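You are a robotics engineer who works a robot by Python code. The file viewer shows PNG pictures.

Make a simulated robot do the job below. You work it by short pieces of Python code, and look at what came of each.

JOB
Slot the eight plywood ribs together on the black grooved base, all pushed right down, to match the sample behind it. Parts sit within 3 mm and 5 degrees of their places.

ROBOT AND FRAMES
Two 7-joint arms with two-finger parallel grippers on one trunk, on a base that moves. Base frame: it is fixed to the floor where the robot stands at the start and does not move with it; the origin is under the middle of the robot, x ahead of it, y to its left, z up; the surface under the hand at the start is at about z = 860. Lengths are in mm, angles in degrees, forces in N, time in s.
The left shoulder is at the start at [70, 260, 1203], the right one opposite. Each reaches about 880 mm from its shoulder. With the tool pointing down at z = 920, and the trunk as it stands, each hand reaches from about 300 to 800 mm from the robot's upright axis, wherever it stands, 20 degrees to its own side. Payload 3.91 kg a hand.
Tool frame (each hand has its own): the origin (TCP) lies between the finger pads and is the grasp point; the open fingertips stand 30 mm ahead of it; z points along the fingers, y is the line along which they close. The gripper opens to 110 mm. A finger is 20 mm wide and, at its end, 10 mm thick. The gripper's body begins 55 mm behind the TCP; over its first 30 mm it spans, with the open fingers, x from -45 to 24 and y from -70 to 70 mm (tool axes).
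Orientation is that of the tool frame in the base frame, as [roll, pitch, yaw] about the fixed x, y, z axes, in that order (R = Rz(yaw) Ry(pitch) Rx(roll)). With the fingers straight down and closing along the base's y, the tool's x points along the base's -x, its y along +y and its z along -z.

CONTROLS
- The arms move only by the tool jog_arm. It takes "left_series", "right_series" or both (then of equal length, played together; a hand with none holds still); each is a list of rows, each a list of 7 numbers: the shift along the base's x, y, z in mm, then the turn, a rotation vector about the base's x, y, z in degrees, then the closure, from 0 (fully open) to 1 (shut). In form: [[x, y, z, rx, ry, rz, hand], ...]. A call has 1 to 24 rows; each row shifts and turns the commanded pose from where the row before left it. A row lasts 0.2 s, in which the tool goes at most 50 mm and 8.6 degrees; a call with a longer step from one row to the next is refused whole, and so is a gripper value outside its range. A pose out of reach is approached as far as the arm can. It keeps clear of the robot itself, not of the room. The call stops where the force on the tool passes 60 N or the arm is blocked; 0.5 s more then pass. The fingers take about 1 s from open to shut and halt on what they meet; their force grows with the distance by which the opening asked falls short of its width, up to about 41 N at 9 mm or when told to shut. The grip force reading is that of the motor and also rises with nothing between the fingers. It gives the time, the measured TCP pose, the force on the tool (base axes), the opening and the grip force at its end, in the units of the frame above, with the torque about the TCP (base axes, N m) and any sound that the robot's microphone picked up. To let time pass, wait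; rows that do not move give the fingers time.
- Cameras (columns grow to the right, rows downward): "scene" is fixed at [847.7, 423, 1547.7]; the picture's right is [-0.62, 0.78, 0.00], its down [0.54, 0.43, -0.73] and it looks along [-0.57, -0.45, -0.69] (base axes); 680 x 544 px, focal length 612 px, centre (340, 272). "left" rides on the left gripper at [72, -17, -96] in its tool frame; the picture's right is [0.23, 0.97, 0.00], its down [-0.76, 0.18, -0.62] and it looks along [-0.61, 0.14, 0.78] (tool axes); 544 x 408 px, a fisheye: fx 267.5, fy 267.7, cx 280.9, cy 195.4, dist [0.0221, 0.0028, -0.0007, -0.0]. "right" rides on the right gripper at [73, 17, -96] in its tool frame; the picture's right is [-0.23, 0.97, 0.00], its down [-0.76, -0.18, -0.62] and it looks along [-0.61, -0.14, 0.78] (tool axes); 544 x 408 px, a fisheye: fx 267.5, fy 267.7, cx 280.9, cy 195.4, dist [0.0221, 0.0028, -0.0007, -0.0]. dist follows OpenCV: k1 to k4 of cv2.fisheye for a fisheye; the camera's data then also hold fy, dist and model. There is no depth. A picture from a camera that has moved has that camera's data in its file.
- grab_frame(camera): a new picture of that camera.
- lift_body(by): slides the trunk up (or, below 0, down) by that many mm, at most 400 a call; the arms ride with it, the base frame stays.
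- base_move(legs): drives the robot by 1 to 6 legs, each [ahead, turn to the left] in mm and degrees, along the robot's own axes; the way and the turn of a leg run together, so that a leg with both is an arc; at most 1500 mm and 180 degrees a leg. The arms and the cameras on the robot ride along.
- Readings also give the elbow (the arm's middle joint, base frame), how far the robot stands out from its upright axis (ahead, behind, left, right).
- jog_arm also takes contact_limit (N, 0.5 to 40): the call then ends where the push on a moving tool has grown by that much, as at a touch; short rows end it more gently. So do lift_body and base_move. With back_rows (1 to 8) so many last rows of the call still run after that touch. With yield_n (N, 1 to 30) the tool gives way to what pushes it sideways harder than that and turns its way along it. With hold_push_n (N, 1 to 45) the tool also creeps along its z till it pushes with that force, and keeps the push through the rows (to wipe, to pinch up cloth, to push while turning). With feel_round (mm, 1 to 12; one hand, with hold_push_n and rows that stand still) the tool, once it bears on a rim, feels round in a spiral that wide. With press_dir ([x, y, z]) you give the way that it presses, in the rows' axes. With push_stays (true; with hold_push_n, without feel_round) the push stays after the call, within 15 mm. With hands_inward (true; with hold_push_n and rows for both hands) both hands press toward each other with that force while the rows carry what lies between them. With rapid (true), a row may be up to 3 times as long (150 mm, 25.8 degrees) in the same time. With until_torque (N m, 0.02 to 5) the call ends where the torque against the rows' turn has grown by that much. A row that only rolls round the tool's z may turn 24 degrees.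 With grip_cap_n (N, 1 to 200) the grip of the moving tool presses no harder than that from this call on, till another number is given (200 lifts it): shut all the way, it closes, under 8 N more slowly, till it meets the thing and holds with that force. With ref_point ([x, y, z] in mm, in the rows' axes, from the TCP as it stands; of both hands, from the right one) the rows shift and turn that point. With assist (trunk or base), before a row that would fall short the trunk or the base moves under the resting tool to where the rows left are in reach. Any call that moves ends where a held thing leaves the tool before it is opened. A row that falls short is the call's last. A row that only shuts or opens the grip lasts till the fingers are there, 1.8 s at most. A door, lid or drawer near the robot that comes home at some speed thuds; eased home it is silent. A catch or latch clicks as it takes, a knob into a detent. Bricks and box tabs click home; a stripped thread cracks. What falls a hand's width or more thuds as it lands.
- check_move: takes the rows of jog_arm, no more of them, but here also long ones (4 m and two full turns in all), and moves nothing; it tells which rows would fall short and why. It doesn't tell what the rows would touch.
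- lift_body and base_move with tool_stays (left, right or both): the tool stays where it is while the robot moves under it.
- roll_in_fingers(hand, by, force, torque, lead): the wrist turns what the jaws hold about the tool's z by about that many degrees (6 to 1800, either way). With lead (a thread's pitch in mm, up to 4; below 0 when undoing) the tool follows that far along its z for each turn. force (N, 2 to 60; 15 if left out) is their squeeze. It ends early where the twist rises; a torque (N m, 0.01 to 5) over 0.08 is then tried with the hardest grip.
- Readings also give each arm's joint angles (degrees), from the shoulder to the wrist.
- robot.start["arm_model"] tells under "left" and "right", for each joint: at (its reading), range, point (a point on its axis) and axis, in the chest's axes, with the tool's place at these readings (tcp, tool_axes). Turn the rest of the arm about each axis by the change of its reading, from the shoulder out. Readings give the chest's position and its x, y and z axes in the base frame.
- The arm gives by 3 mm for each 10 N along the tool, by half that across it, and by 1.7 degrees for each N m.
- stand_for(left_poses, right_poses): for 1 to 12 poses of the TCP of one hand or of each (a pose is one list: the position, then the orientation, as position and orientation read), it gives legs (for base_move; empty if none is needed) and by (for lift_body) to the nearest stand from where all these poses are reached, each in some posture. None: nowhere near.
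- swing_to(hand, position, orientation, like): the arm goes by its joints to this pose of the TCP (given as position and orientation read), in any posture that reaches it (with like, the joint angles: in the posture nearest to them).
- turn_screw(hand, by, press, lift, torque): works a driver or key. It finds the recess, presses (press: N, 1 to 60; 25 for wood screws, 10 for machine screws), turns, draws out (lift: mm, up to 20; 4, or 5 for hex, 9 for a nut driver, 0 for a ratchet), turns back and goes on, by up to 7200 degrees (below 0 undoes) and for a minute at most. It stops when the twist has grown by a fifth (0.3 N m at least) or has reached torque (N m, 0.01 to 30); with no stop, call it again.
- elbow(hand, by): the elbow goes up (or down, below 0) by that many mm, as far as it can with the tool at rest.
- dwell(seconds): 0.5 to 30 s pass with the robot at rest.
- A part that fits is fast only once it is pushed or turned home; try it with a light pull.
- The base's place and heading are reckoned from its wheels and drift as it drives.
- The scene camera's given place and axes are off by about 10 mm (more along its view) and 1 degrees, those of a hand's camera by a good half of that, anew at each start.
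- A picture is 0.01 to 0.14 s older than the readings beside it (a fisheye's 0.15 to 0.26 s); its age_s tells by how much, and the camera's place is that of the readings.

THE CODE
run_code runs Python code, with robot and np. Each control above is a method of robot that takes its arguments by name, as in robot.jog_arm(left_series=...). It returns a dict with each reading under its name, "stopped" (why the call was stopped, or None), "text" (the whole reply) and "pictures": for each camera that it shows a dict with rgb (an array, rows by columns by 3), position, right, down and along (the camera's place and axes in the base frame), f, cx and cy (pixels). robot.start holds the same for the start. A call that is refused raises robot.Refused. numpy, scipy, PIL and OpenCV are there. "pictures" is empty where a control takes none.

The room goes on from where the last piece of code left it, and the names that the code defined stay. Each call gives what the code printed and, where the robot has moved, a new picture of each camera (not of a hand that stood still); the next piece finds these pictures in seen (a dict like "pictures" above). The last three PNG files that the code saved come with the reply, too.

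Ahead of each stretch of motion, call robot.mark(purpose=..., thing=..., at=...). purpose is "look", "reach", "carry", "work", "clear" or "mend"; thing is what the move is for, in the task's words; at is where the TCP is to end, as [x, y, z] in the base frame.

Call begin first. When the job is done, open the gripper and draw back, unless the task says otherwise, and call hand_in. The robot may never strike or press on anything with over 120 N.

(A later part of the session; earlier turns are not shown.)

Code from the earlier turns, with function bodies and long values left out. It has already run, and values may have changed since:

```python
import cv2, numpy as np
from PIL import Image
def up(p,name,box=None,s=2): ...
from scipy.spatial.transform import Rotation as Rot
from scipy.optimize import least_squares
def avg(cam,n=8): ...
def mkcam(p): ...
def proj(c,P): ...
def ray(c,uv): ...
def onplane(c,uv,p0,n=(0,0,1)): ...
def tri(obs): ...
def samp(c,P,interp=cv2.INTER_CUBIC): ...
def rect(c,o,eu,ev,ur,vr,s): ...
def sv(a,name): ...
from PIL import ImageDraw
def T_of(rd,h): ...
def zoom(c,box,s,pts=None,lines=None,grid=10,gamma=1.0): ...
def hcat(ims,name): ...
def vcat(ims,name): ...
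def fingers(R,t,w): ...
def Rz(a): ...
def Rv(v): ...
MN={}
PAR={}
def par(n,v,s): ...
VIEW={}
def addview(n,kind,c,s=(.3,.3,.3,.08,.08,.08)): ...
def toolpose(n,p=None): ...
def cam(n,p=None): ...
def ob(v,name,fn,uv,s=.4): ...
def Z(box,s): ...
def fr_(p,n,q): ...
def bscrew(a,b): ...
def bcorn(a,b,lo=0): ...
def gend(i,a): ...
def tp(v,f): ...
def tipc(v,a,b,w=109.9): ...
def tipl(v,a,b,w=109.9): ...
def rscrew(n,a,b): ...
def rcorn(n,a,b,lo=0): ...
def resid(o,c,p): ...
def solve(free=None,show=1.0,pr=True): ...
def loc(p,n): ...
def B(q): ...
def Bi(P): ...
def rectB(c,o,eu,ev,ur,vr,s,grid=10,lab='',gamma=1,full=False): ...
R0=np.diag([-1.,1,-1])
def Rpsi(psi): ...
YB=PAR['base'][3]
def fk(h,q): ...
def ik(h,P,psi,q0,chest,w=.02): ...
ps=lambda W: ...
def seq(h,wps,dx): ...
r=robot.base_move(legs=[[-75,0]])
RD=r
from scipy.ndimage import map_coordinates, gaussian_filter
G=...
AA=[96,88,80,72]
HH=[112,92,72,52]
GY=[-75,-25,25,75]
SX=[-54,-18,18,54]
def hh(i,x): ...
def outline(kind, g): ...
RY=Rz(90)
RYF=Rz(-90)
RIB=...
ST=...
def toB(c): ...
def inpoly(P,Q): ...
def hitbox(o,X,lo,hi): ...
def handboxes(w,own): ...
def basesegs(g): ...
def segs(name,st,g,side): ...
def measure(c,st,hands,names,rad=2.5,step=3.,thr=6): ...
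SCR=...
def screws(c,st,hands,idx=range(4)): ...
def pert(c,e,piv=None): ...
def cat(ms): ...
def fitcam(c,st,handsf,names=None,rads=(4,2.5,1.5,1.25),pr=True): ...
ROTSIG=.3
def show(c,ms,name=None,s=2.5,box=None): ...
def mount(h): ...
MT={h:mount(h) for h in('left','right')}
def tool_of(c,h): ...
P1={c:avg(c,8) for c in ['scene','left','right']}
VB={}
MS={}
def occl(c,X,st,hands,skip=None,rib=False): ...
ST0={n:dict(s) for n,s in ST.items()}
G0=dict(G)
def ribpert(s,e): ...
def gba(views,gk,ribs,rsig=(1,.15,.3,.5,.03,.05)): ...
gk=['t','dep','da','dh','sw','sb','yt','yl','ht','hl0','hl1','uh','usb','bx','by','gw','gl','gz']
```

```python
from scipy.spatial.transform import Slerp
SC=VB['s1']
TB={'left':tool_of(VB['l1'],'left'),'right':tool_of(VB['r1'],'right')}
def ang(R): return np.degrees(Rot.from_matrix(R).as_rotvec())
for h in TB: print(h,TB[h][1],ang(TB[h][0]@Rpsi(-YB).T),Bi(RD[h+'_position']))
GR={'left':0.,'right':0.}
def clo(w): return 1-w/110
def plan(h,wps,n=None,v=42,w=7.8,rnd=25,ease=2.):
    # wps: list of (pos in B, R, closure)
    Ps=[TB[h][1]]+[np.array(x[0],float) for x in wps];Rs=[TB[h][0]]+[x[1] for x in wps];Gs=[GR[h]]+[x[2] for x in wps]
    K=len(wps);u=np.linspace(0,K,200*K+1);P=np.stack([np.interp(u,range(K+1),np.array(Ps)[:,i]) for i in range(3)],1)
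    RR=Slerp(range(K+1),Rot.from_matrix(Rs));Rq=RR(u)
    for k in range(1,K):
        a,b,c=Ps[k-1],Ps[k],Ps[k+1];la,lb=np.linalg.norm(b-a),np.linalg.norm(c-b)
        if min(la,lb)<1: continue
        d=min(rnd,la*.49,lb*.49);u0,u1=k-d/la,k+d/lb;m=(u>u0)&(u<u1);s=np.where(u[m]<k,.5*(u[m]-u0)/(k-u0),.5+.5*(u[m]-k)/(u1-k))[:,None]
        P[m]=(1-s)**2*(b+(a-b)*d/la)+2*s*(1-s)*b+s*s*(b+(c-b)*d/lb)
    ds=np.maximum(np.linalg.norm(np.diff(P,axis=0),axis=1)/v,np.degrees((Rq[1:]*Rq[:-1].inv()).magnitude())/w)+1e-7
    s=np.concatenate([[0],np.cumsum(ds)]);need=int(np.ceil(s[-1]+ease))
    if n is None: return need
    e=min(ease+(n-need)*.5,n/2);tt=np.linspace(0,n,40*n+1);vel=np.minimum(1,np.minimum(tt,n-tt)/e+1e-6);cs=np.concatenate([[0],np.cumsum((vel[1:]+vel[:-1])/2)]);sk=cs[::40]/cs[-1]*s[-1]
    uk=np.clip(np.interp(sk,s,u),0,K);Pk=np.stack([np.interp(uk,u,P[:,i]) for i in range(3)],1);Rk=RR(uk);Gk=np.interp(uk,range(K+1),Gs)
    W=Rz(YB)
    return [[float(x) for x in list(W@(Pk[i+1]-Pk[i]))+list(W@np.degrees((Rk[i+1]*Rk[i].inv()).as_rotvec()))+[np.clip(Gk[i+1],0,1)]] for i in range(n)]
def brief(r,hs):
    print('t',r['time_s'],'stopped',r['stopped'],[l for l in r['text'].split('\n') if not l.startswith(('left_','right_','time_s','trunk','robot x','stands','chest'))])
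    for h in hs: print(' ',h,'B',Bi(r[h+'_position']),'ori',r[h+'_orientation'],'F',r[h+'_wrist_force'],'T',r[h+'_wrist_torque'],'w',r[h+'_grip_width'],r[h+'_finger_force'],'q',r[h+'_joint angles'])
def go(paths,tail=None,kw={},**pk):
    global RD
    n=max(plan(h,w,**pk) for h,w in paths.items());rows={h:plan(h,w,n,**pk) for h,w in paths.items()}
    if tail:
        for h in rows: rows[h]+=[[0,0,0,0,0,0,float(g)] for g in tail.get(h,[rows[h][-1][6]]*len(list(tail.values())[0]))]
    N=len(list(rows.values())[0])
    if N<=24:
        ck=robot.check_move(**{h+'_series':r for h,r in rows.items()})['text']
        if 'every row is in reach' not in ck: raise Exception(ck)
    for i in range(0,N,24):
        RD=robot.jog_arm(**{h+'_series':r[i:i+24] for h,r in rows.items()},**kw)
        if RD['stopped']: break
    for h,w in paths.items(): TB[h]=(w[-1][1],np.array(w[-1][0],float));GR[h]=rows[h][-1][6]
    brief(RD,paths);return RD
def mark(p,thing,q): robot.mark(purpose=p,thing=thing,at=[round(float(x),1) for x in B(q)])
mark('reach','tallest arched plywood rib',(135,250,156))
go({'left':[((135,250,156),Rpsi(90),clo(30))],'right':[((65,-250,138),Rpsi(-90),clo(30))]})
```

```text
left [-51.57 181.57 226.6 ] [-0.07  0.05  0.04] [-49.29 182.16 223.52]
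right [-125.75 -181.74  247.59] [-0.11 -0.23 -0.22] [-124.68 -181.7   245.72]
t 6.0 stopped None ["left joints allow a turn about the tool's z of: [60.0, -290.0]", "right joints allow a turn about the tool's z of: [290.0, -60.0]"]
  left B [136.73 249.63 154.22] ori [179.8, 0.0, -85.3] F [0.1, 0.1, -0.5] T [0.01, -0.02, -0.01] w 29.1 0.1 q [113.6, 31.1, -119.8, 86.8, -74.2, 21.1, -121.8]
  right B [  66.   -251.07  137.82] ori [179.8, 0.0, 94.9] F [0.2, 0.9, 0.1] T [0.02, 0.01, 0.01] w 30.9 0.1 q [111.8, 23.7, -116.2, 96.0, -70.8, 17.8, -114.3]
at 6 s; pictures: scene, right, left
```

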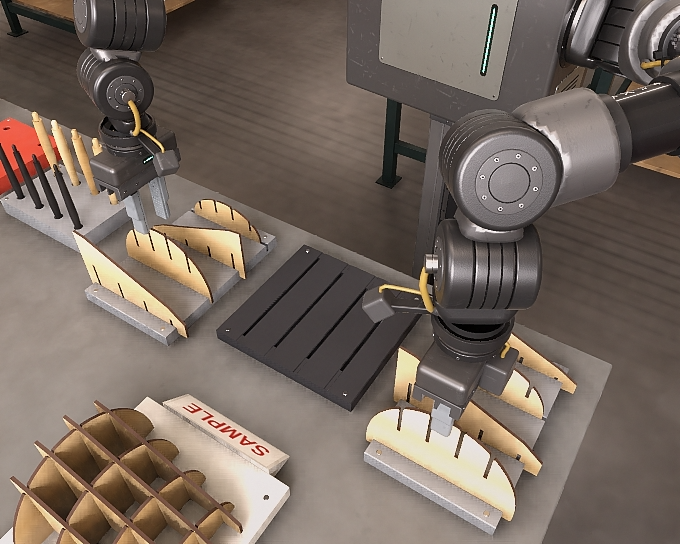

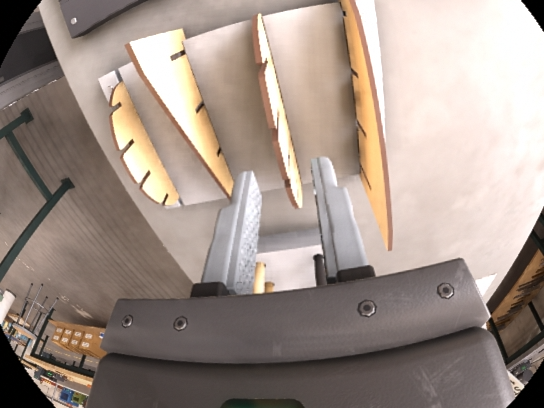

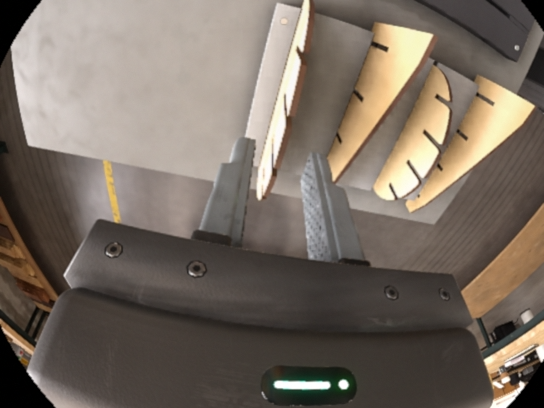

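```python
LOG=[]
def W_(h): return RD[h+'_grip_width']
def look(h,name=None,n=5,rads=(4,2.5,1.5,1.25),names=None,upd=True):
    p=avg(h,n);c=mkcam(p);cr=dict(c);Rt,tt=TB[h];Rm,tm=MT[h];c['R']=Rt@Rm;c['t']=tt+Rt@tm;o='left' if h=='right' else 'right'
    c,ms=fitcam(c,ST,lambda c:[(*tool_of(c,h),max(4,W_(h))),(*TB[o],W_(o))],rads=rads,names=names)
    T=tool_of(c,h);Rr,tr=T_of(RD,h);Rr=Rz(-YB)@Rr;psi=round(ang(T[0]@R0.T)[2]/90)*90
    print(h,'vis',T[1],ang(T[0]@Rpsi(psi).T),'| read-vis',Bi(tr)-T[1],ang(Rr@T[0].T),'| vis-cmd',T[1]-tt,ang(T[0]@Rt.T))
    LOG.append(dict(h=h,c=c,cr=cr,rd=T_of(RD,h),ms=ms,st={k:dict(s) for k,s in ST.items()}))
    if upd: TB[h]=T
    if name: show(c,ms,name,3,(0,0,544,300))
    return c,ms
for v,rd in(('l1',r),('r1',r)):
    h=VIEW[v][0];LOG.append(dict(h=h,c=VB[v],cr=VIEW[v][1],rd=T_of(rd,h),ms=MS[v]))
VB['l2'],MS['l2']=look('left','a.png');VB['r2'],MS['r2']=look('right','b.png')
def scn(n=4):
    c=dict(SC);c['img']=avg('scene',n)['f32'];return c
c=scn()
hcat([zoom(c,(110,170,190,250),8,lines=fingers(*TB['right'],W_('right'))),zoom(c,(405,370,485,450),8,lines=fingers(*TB['left'],W_('left')))],'c.png')
im=hcat([zoom(VB['l2'],(200,125,360,265),4,lines=fingers(*TB['left'],W_('left'))),zoom(VB['r2'],(210,145,370,295),4,lines=fingers(*TB['right'],W_('right')))],None)
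vcat([Image.open('c.png'),im],'c.png')
```

```text
fit n 338 rms 0.15 dt [ 2.35 -0.53 -1.62] dr [-0.02  0.22  0.11]
left vis [136.83 249.41 154.42] [-0.02  0.22  0.11] | read-vis [-0.1   0.23 -0.2 ] [ 0.02 -0.02 -0.08] | vis-cmd [ 1.83 -0.59 -1.58] [-0.02  0.22  0.11]
fit n 319 rms 0.18 dt [ 1.55 -1.96 -0.17] dr [ 0.25 -0.16  0.17]
right vis [  67.07 -251.6   137.41] [ 0.25 -0.16  0.17] | read-vis [-1.07  0.53  0.41] [-0.25 -0.04  0.05] | vis-cmd [ 2.07 -1.6  -0.59] [ 0.25 -0.16  0.17]
at 6 s; pictures: a.png, b.png, c.png
```

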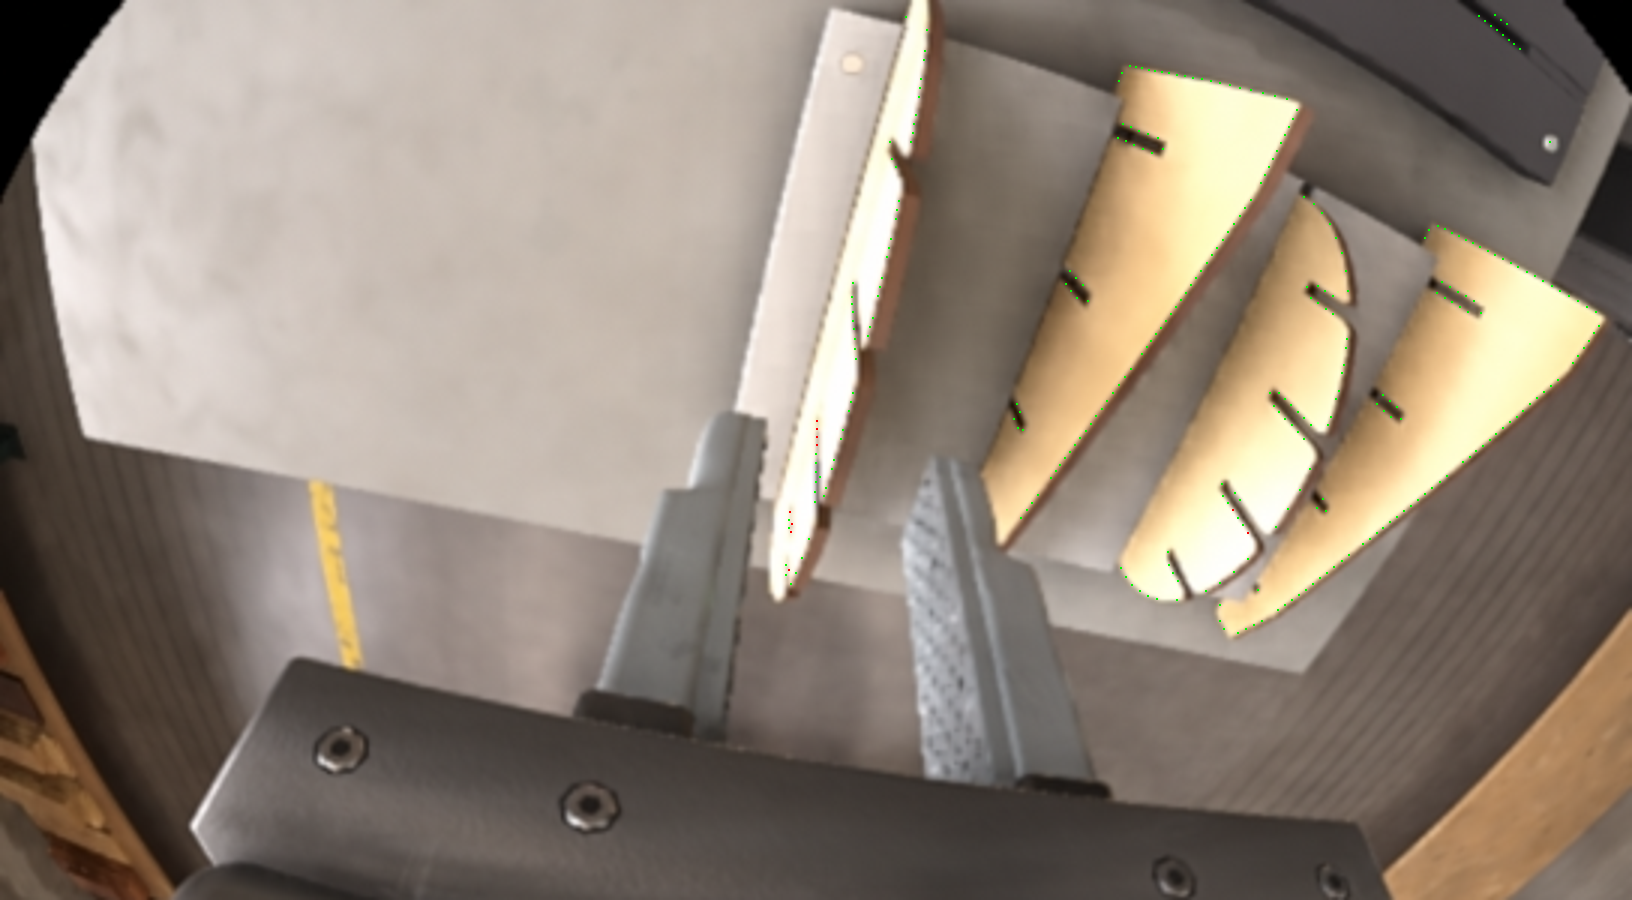

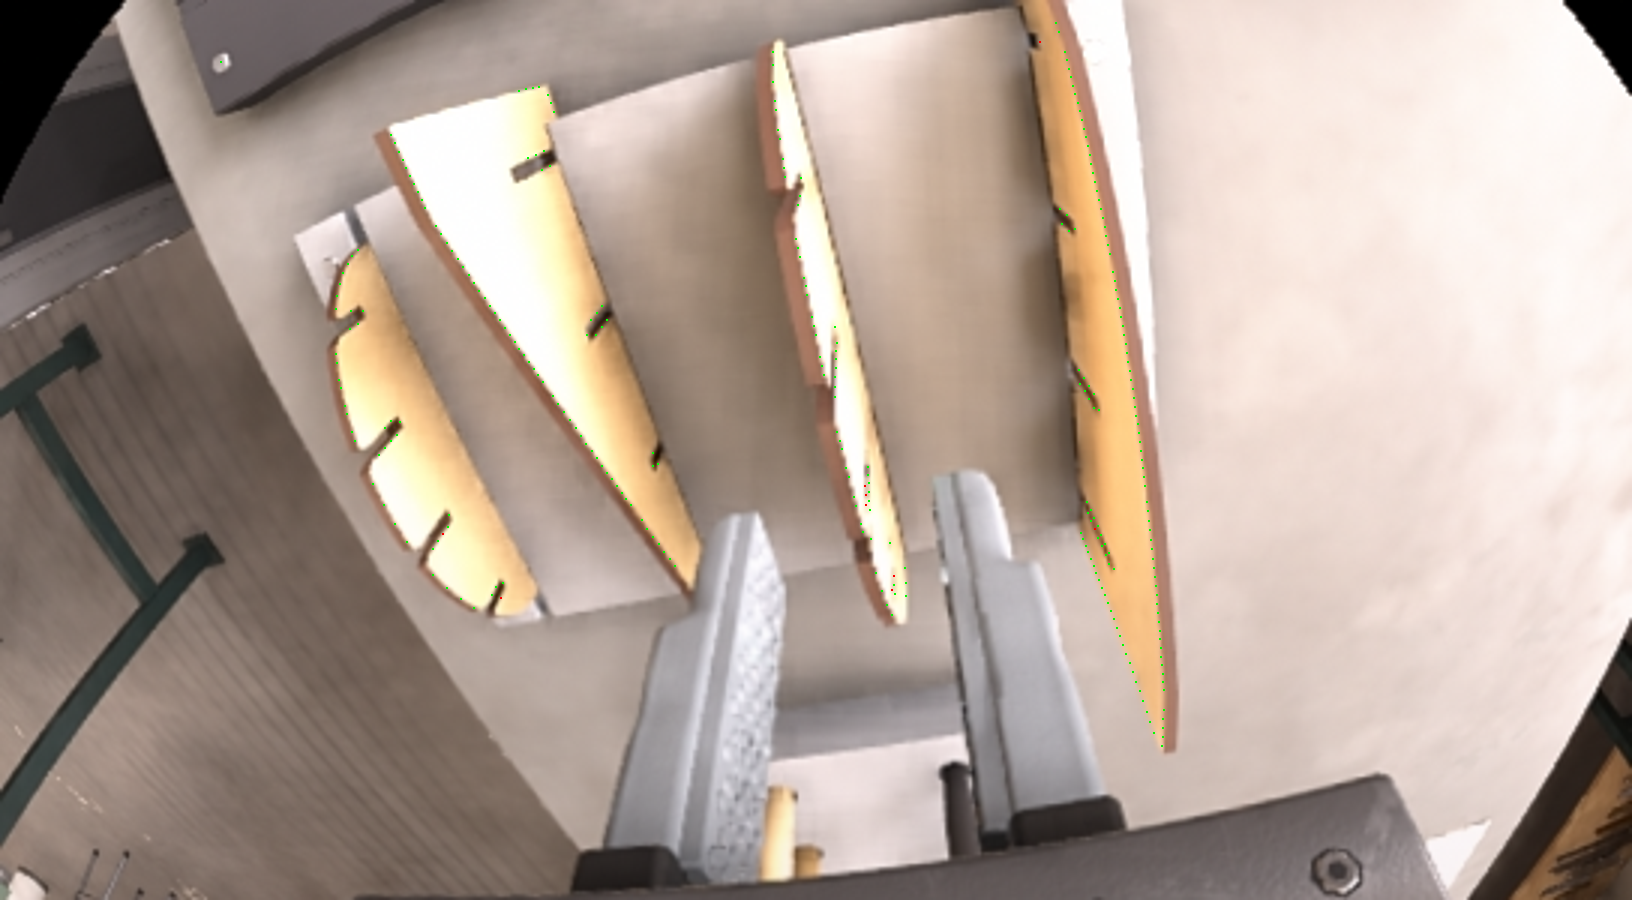

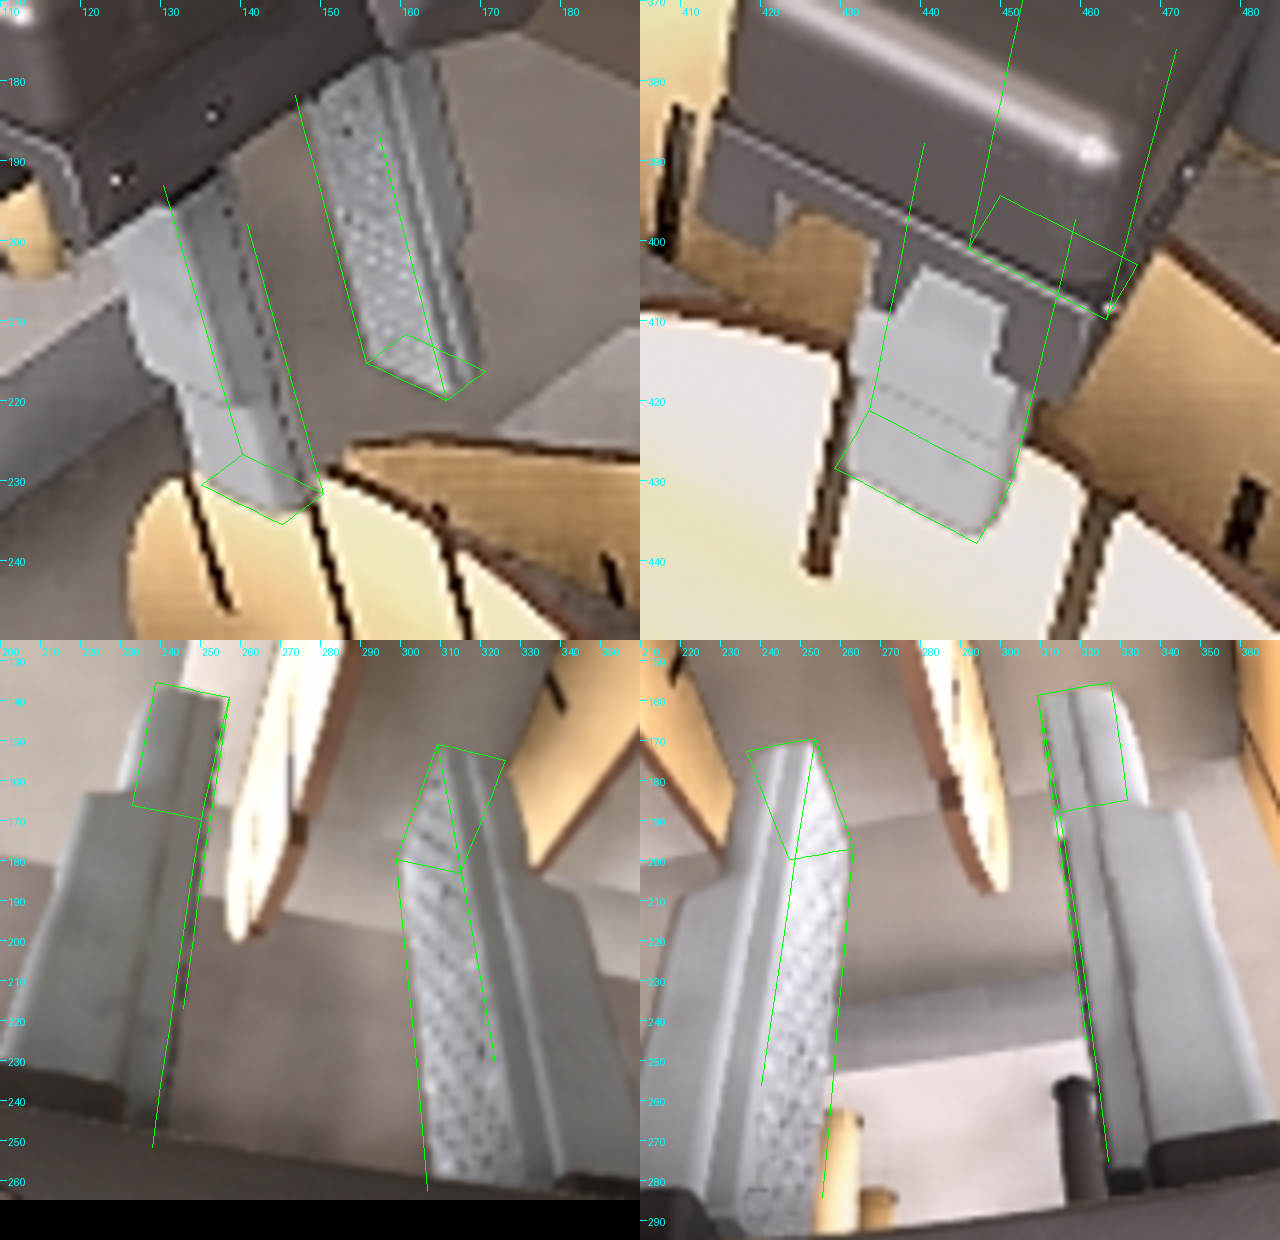

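```python
def blend(h,k=.5):
    Rr=Rz(-YB)@T_of(RD,h)[0];R,t=TB[h];TB[h]=(Rv(k*ang(Rr@R.T))@R,t)
for h in TB: blend(h)
mark('reach','tallest arched plywood rib',(135,250,107))
go({'left':[((135,250,107),Rpsi(90),clo(20))],'right':[((65,-250.3,87),Rpsi(-90),clo(20))]},v=20)
VB['l3'],MS['l3']=look('left','a.png');VB['r3'],MS['r3']=look('right','b.png')
```

```text
t 7.5 stopped None ["left joints allow a turn about the tool's z of: [60.0, -290.0]", "right joints allow a turn about the tool's z of: [290.0, -70.0]"]
  left B [134.92 252.09 105.32] ori [-179.8, 0.4, -85.4] F [-0.4, 0.2, -0.6] T [-0.02, -0.01, -0.02] w 19.9 0.0 q [108.7, 31.8, -120.2, 88.1, -70.8, 16.1, -120.3]
  right B [  62.23 -248.15   85.62] ori [179.9, 0.0, 94.8] F [-0.8, 0.3, 0.8] T [0.03, -0.02, 0.0] w 20.0 0.0 q [106.2, 23.4, -117.4, 95.7, -67.8, 12.7, -113.6]
fit n 381 rms 0.17 dt [-0.89  0.04 -0.37] dr [ 0.53 -0.37  0.09]
left vis [134.62 250.91 107.21] [ 0.53 -0.37  0.09] | read-vis [ 0.31  1.18 -1.88] [-0.13  0.17 -0.17] | vis-cmd [-0.38  0.91  0.21] [ 0.53 -0.37  0.09]
fit n 399 rms 0.18 dt [-0.41  0.66 -0.45] dr [ 0.13 -0.06 -0.03]
right vis [  64.63 -249.42   86.34] [ 0.13 -0.06 -0.03] | read-vis [-2.41  1.27 -0.72] [-0.13 -0.04  0.16] | vis-cmd [-0.37  0.88 -0.66] [ 0.13 -0.06 -0.03]
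at 8 s; pictures: scene, right, left, a.png, b.png
```

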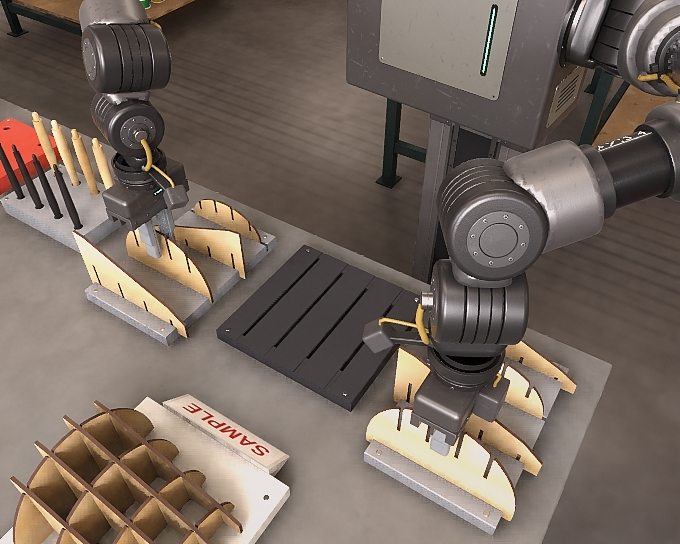

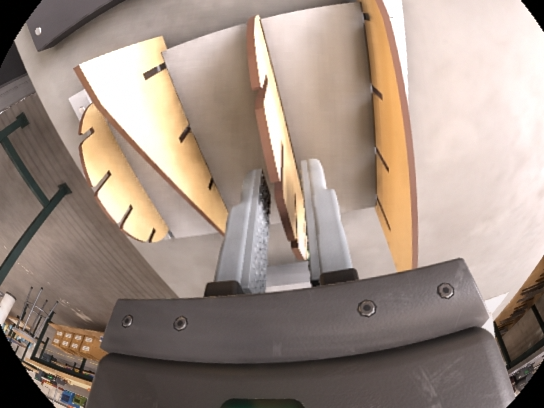

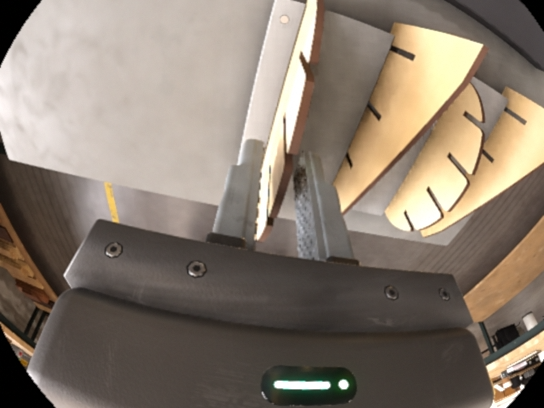

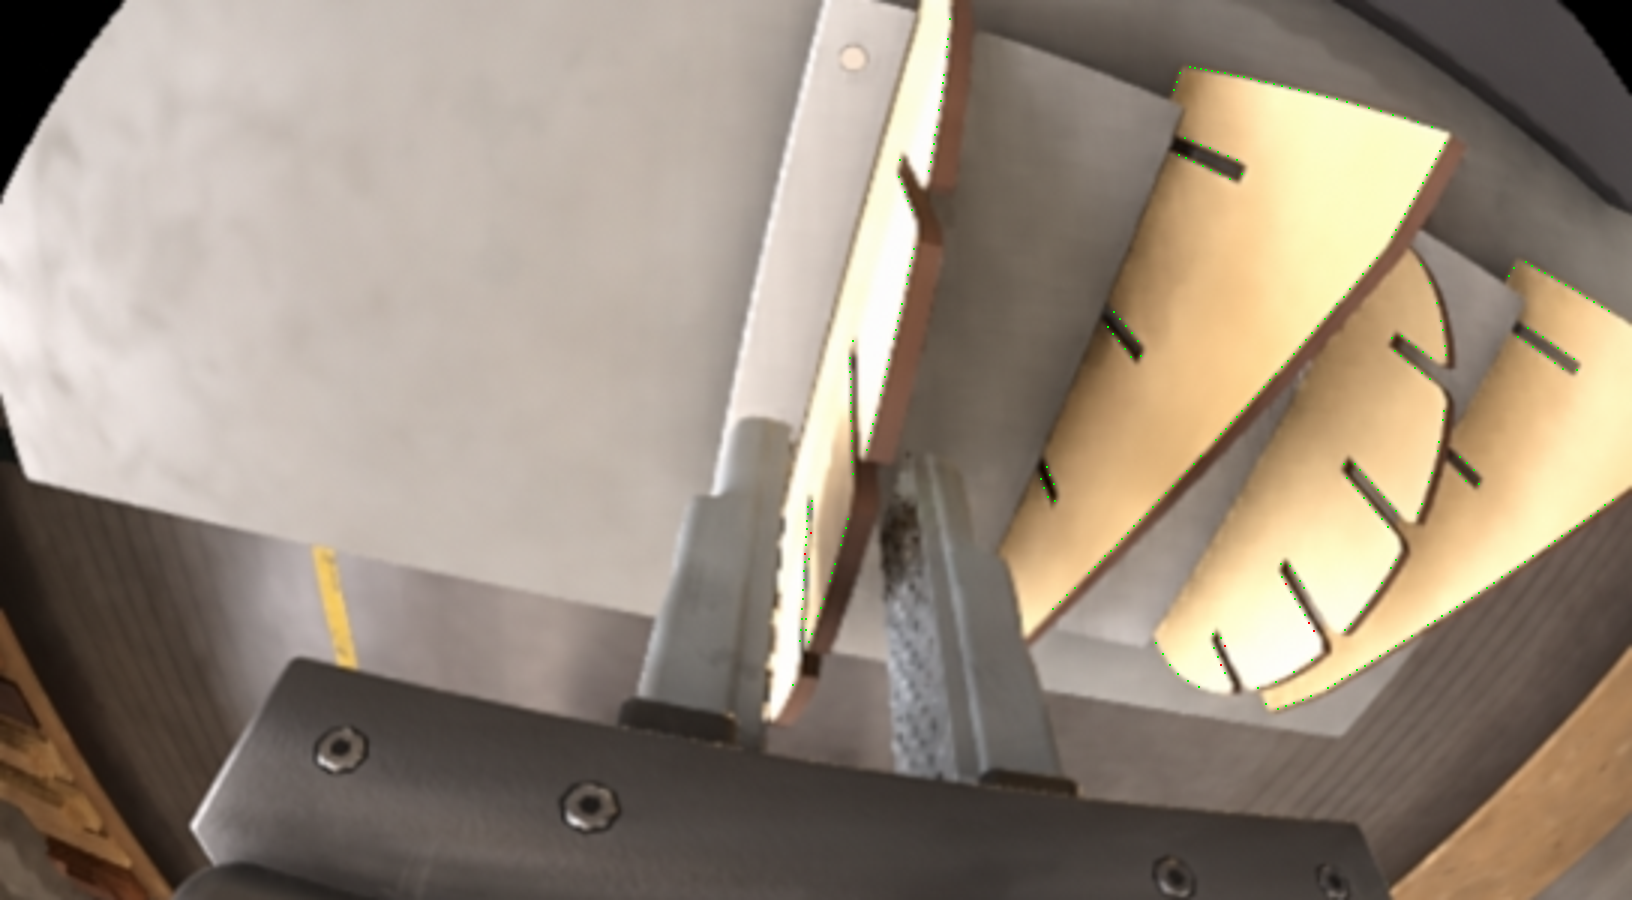

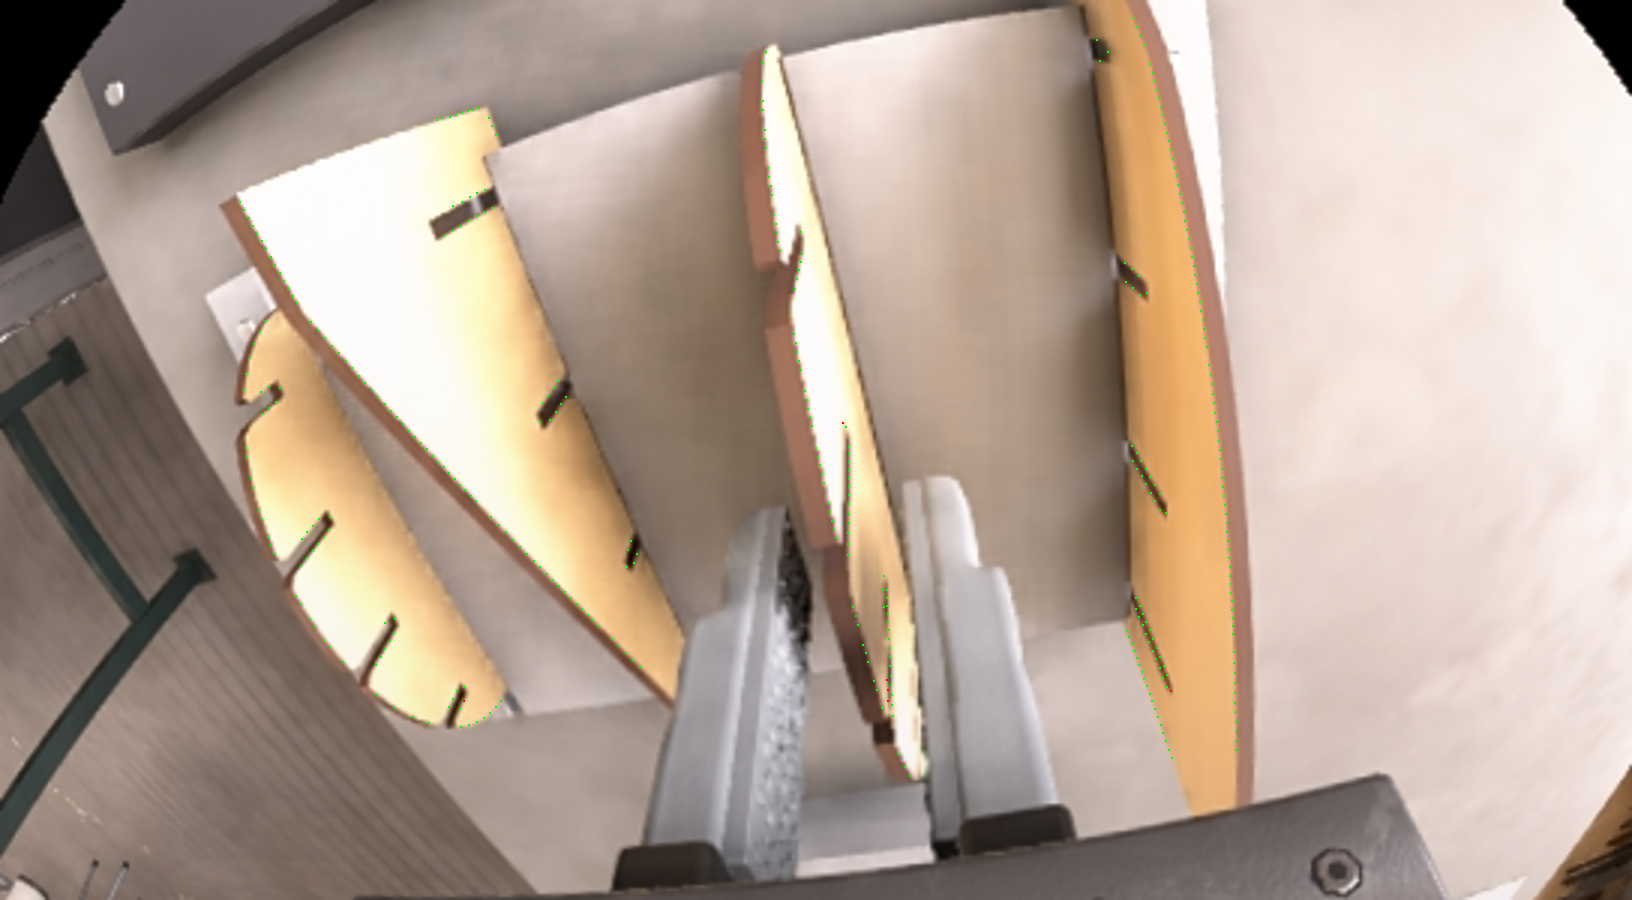

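```python
def grip(d):
    global RD
    RD=robot.jog_arm(**{h+'_series':[[0,0,0,0,0,0,float(g)]] for h,g in d.items()});GR.update(d);brief(RD,d)
mark('reach','tallest arched plywood rib',(135,250,107))
grip({'left':1,'right':1})
HELD={}
def take(h,n):
    Rt,tt=TB[h];s=ST[n];HELD[h]=(n,Rt.T@s['R'],Rt.T@(s['t']-tt));s['where']='hand';print('held',n,HELD[h][2],ang(HELD[h][1]@np.round(HELD[h][1]).T))
def sync():
    for h,(n,R,t) in HELD.items(): ST[n]['R']=TB[h][0]@R;ST[n]['t']=TB[h][1]+TB[h][0]@t
VB['l4'],MS['l4']=look('left','a.png');VB['r4'],MS['r4']=look('right','b.png')
```

```text
t 8.3 stopped None ["left joints allow a turn about the tool's z of: [60.0, -290.0]", "right joints allow a turn about the tool's z of: [290.0, -70.0]"]
  left B [132.43 249.78 106.82] ori [-179.8, 0.4, -85.4] F [1.4, 0.2, 0.5] T [0.0, 0.05, 0.03] w 3.2 41.2 q [108.8, 31.7, -120.1, 88.1, -70.8, 16.1, -120.2]
  right B [  62.69 -248.59   85.12] ori [179.9, 0.0, 94.6] F [0.0, -0.9, 0.0] T [0.01, -0.01, 0.01] w 3.1 41.3 q [106.2, 23.4, -117.4, 95.7, -67.8, 12.7, -113.6]
fit n 356 rms 0.24 dt [0.01 0.17 1.31] dr [-0.18  0.05 -0.  ]
left vis [134.56 250.78 108.3 ] [ 0.35 -0.32  0.09] | read-vis [-2.13 -0.99 -1.48] [ 0.05  0.12 -0.17] | vis-cmd [-0.06 -0.13  1.09] [-0.18  0.05 -0.  ]
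fit n 375 rms 0.19 dt [ 0.87 -1.07 -0.26] dr [ 0.23  0.23 -0.04]
right vis [  65.07 -250.11   85.82] [ 0.36  0.18 -0.07] | read-vis [-2.37  1.52 -0.7 ] [-0.36 -0.28 -0.  ] | vis-cmd [ 0.43 -0.68 -0.52] [ 0.23  0.23 -0.04]
at 8 s; pictures: scene, right, left, a.png, b.png
```

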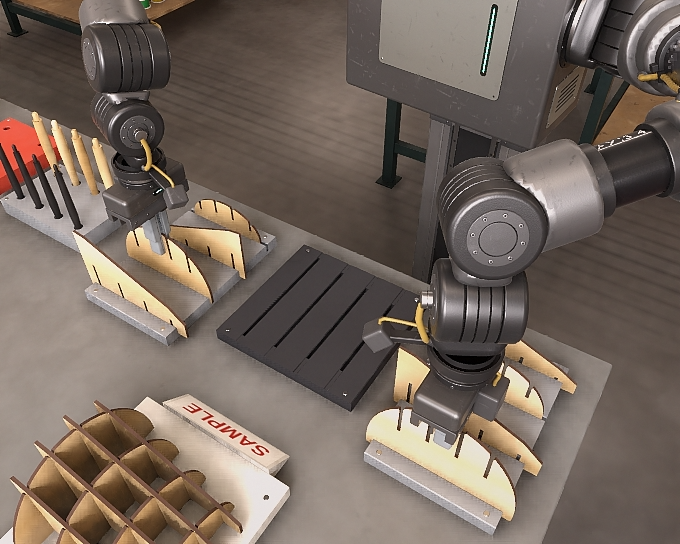

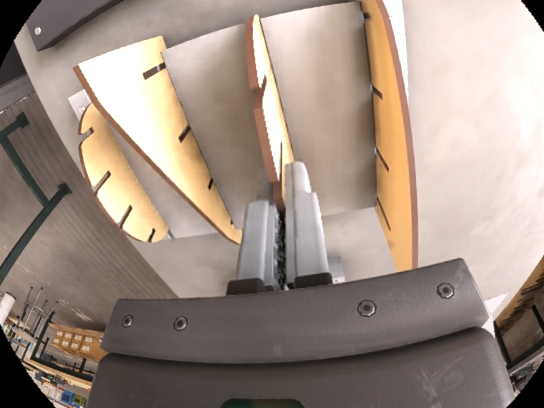

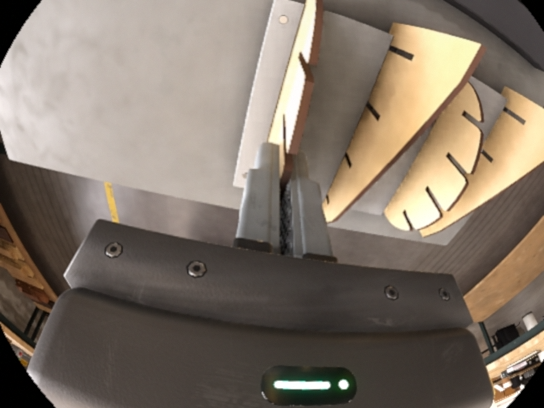

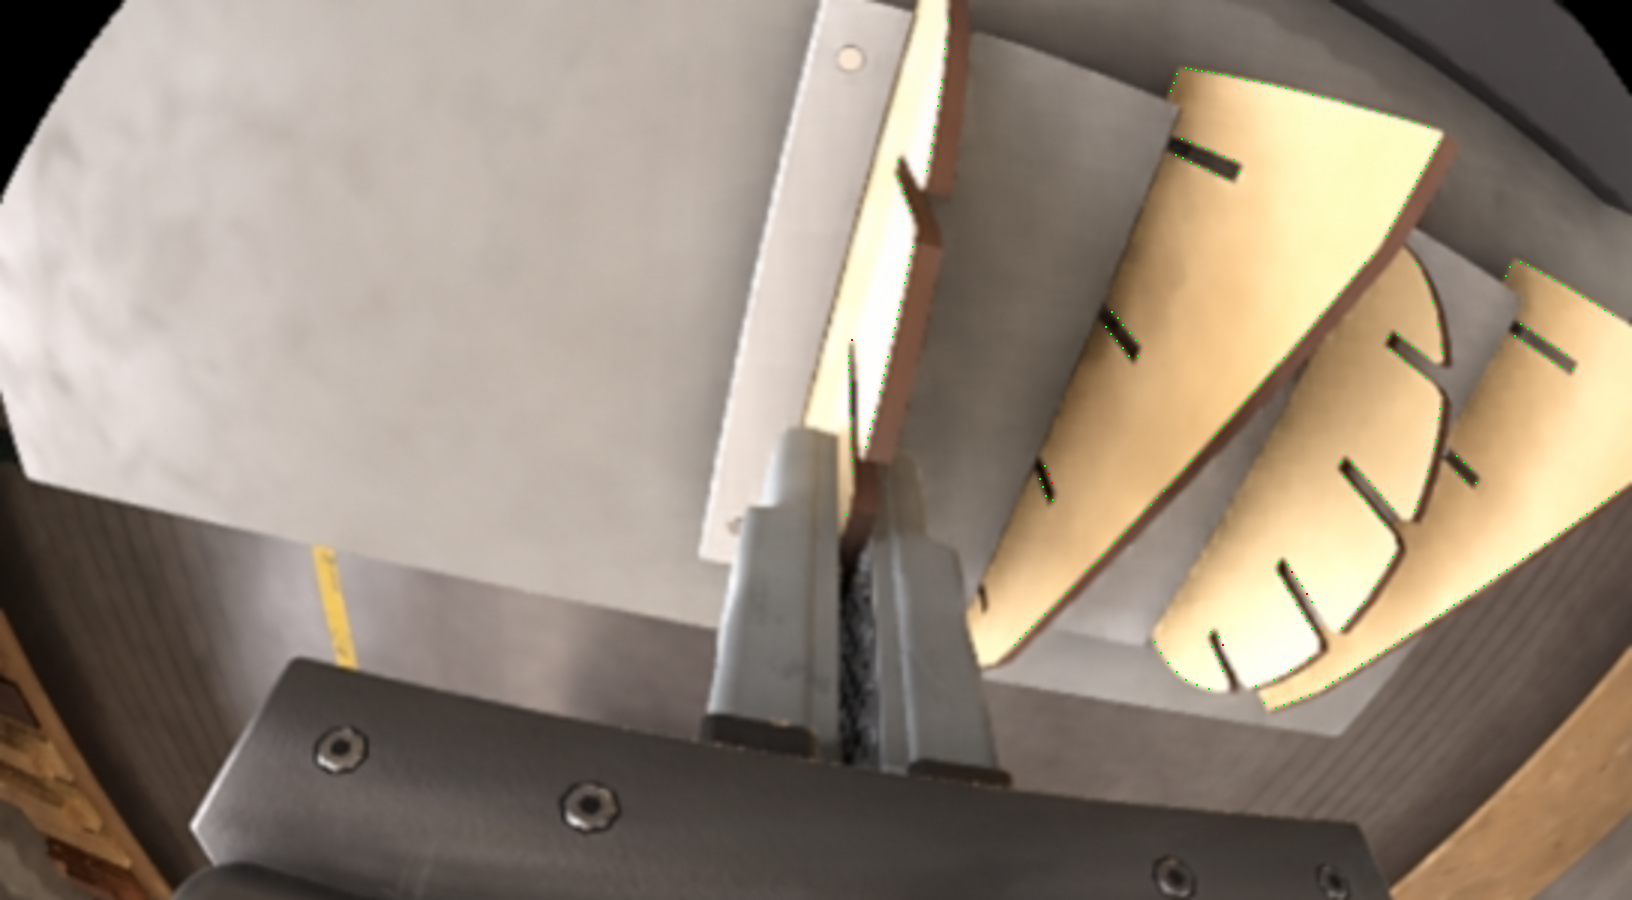

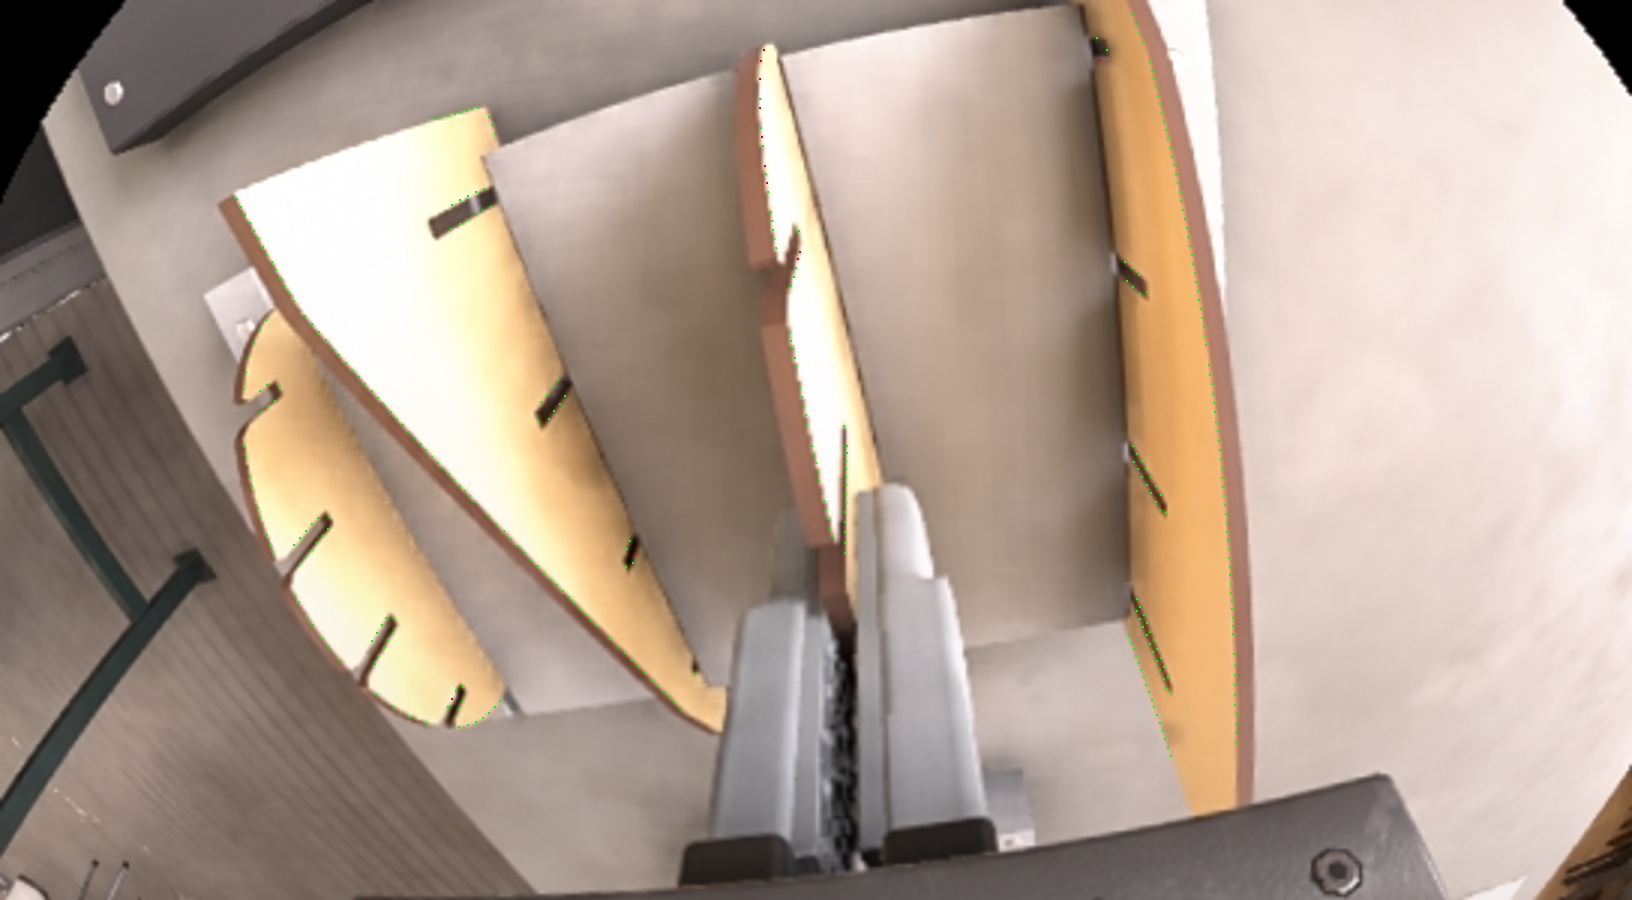

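```python
from scipy.spatial import cKDTree
def take(h,n,T):
    Rt,tt=T;s=ST[n];R=Rt.T@s['R'];Rn=np.round(R);a=ang(R@Rn.T);t=Rt.T@(s['t']-tt);t[1]=0
    HELD[h]=(n,Rv([0,a[1],0])@Rn,t);s['where']='hand';print('held',n,t,a)
take('left','A0',tool_of(VB['l3'],'left'));take('right','A1',tool_of(VB['r3'],'right'))
TB['left']=tool_of(VB['l3'],'left');TB['right']=tool_of(VB['r3'],'right')
def ribpts(kind):
    P,_=outline(kind,G);U,V=np.meshgrid(np.arange(-100,104,4.),np.arange(-12,115,4.));Q=np.stack([U.ravel(),V.ravel()],1);Q=np.concatenate([Q[inpoly(P,Q)],P]);return np.stack([Q[:,0],0*Q[:,0],Q[:,1]],1)
def boxpts(lo,hi,d=6):
    g=np.stack(np.meshgrid(*[np.linspace(a,b,max(2,int((b-a)/d)+1)) for a,b in zip(lo,hi)]),-1).reshape(-1,3)
    return g[(np.isclose(g,lo)|np.isclose(g,hi)).any(1)]
def handpts(h,w):
    cx,cy,cz=MT[h][1]
    return np.concatenate([boxpts(*b) for b in[((-10,w/2,-55),(10,w/2+10,30)),((-10,-w/2-10,-55),(10,-w/2,30)),((-10,w/2,-55),(10,w/2+16,5)),((-10,-w/2-16,-55),(10,-w/2,5)),((-32,-70,-125),(32,70,-55)),((-50,-25,-125),(0,25,-55)),((-50,-50,-300),(50,50,-125)),((cx-14,cy-24,cz-36),(cx+34,cy+24,cz+12))]])
def clearance(paths,**pk):
    n=max(plan(h,w,**pk) for h,w in paths.items());rows={h:np.array(plan(h,w,n,**pk)) for h,w in paths.items()};T=dict(TB);g=dict(GR);Wi=Rz(-YB)
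    stat=cKDTree(np.concatenate([ribpts(s['kind'])@s['R'].T+s['t'] for s in ST.values() if s['where']!='hand']+[boxpts((240,-115,-18),(480,115,115)),boxpts((-60,-600,-18),(120,-385,160))]));out=[]
    for i in range(n):
        best={}
        for sub in range(2):
            PT={}
            for h in T:
                if h in rows: r_=rows[h][i];T[h]=(Rv(Wi@r_[3:6]/2)@T[h][0],T[h][1]+Wi@r_[:3]/2);g[h]=r_[6]
                p=handpts(h,max(4,110*(1-g[h])))
                if h in HELD: nn,R,t=HELD[h];p=np.concatenate([p,ribpts(ST[nn]['kind'])@R.T+t])
                PT[h]=p@T[h][0].T+T[h][1]
                best[h]=min(best.get(h,99),stat.query(PT[h],distance_upper_bound=99)[0].min())
            best['hh']=min(best.get('hh',99),cKDTree(PT['left']).query(PT['right'],distance_upper_bound=99)[0].min())
        out.append([best['left'],best['right'],best['hh']])
    print('clear L/R/hh\n',np.array(out).T.astype(int));return np.array(out)
def target(h,Rr,tr):
    n,R,t=HELD[h];Rt=Rr@R.T;return np.array(tr,float)-Rt@t,Rt
def fitheld(h,name='a.png',sig=(.35,.25,.5,.12,.15,.12),n=5,upd=True,rads=(5,2.5,1.5,1.25),box=(180,190,470,430)):
    o='left' if h=='right' else 'right';c0=mkcam(avg(h,n));cs=scn(n);nm,Rh,th=HELD[h];Rm,tm=MT[h];R1,t1=TB[h];x=np.zeros(12);Rr=Rz(-YB)@T_of(RD,h)[0]
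    def un(x):
        Rt=Rv(x[3:6])@R1;tt=t1+x[:3];c=dict(c0);c['R']=Rt@Rm;c['t']=tt+Rt@tm;E=Rv(x[9:]);return c,Rt,tt,E@Rh,E@th+x[6:9]
    sync()
    for rad in rads:
        c,Rt,tt,R,t=un(x);st=dict(ST);st[nm]=dict(ST[nm],R=Rt@R,t=tt+Rt@t);hands=[(Rt,tt,4),(*TB[o],W_(o))]
        m1=measure(c,st,hands,['base']+[k for k in st if st[k]['where']!='hand'],rad)+screws(c,st,hands);m2=measure(c,st,hands,[nm],min(rad,2.5));m3=measure(cs,st,hands,[nm],min(rad,3),step=2)
        A1,A2,A3=cat(m1),cat(m2),cat(m3);L2=(A2[0]-st[nm]['t'])@st[nm]['R'];L3=(A3[0]-st[nm]['t'])@st[nm]['R']
        def F(x):
            c,Rt,tt,R,t=un(x);f=lambda c,X,A:((proj(c,X)-A[1])*A[2]).sum(1)*A[3]
            r=np.concatenate([f(c,A1[0],A1),f(c,(L2@R.T+t)@Rt.T+tt,A2),f(cs,(L3@R.T+t)@Rt.T+tt,A3)])/.6
            r=.6*np.sign(r)*(np.sqrt(np.log1p(r*r)) if rad<2 else np.sqrt(2*(np.sqrt(1+r*r)-1)))
            return np.concatenate([r,x[:3]/3,ang(Rt@Rr.T)/.2,x[6:]/np.array(sig)])
        r=least_squares(F,x);x=r.x
    c,Rt,tt,R,t=un(x);k=np.cumsum([0,len(A1[0]),len(A2[0]),len(A3[0])])
    print('n',np.diff(k),'rms',[round(np.median(abs(r.fun[k[i]:k[i+1]]))*1.48,2) for i in range(3)],'tool-cmd',x[:6],'inhand d',x[6:],'read-vis',Bi(RD[h+'_position'])-tt,ang(Rr@Rt.T))
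    Q=Rt@R;print(' RIB',nm,'at',tt+Rt@t,'rot',ang(Q@np.round(Q).T),' tool',tt)
    LOG.append(dict(h=h,c=c,cr=c0,rd=T_of(RD,h),ms=m1))
    if upd: TB[h]=(Rt,tt);HELD[h]=(nm,R,t);sync()
    if name: vcat([show(c,m1+m2,None,3,(0,0,544,280)),show(cs,m3,None,4,box)],name)
    return c,cs
p,Rt=target('left',np.eye(3),(0,-75,19))
path={'left':[(TB['left'][1]+[0,0,126],TB['left'][0],1),((55,60,225),Rpsi(38),1),(p+[0,0,38],Rt,1),(p,Rt,1)]}
cl=clearance(path)
if cl.min()>10:
    mark('carry','tallest arched plywood rib',p);go(path);fitheld('left')
```

```text
held A0 [  1.9    0.   107.28] [-0.13  0.53  0.09]
held A1 [-1.17  0.   86.3 ] [-0.06 -0.13 -0.03]
clear L/R/hh
 [[59 65 70 68 51 37 30 28 31 41 57 79 99 99 99 84 71 68]
 [46 46 46 46 46 46 46 46 46 46 46 46 46 46 46 46 46 46]
 [99 99 99 99 99 99 99 99 99 99 99 99 78 55 27 18 24 26]]
t 12.3 stopped None ["left joints allow a turn about the tool's z of: [20.0, -340.0]"]
  left B [ -1.31 -74.2  125.12] ori [179.8, 0.0, -175.6] F [0.4, 0.8, -0.3] T [0.18, 0.02, -0.06] w 2.9 41.3 q [116.5, -8.7, -119.0, 94.5, -55.1, 23.5, -161.6]
n [497  76  78] rms [np.float64(0.24), np.float64(0.19), np.float64(0.68)] tool-cmd [ 1.04 -1.45  3.98  0.22  0.61 -0.03] inhand d [-0.4  -0.16  0.84  0.04 -0.03 -0.08] read-vis [-3.27  2.25 -5.15] [-0.02 -0.08 -0.25]
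 RIB A0 at [  0.36 -76.29  22.16] rot [0.17 0.58 0.05]  tool [  1.95 -76.45 130.28]
at 12 s; pictures: scene, left, a.png
```

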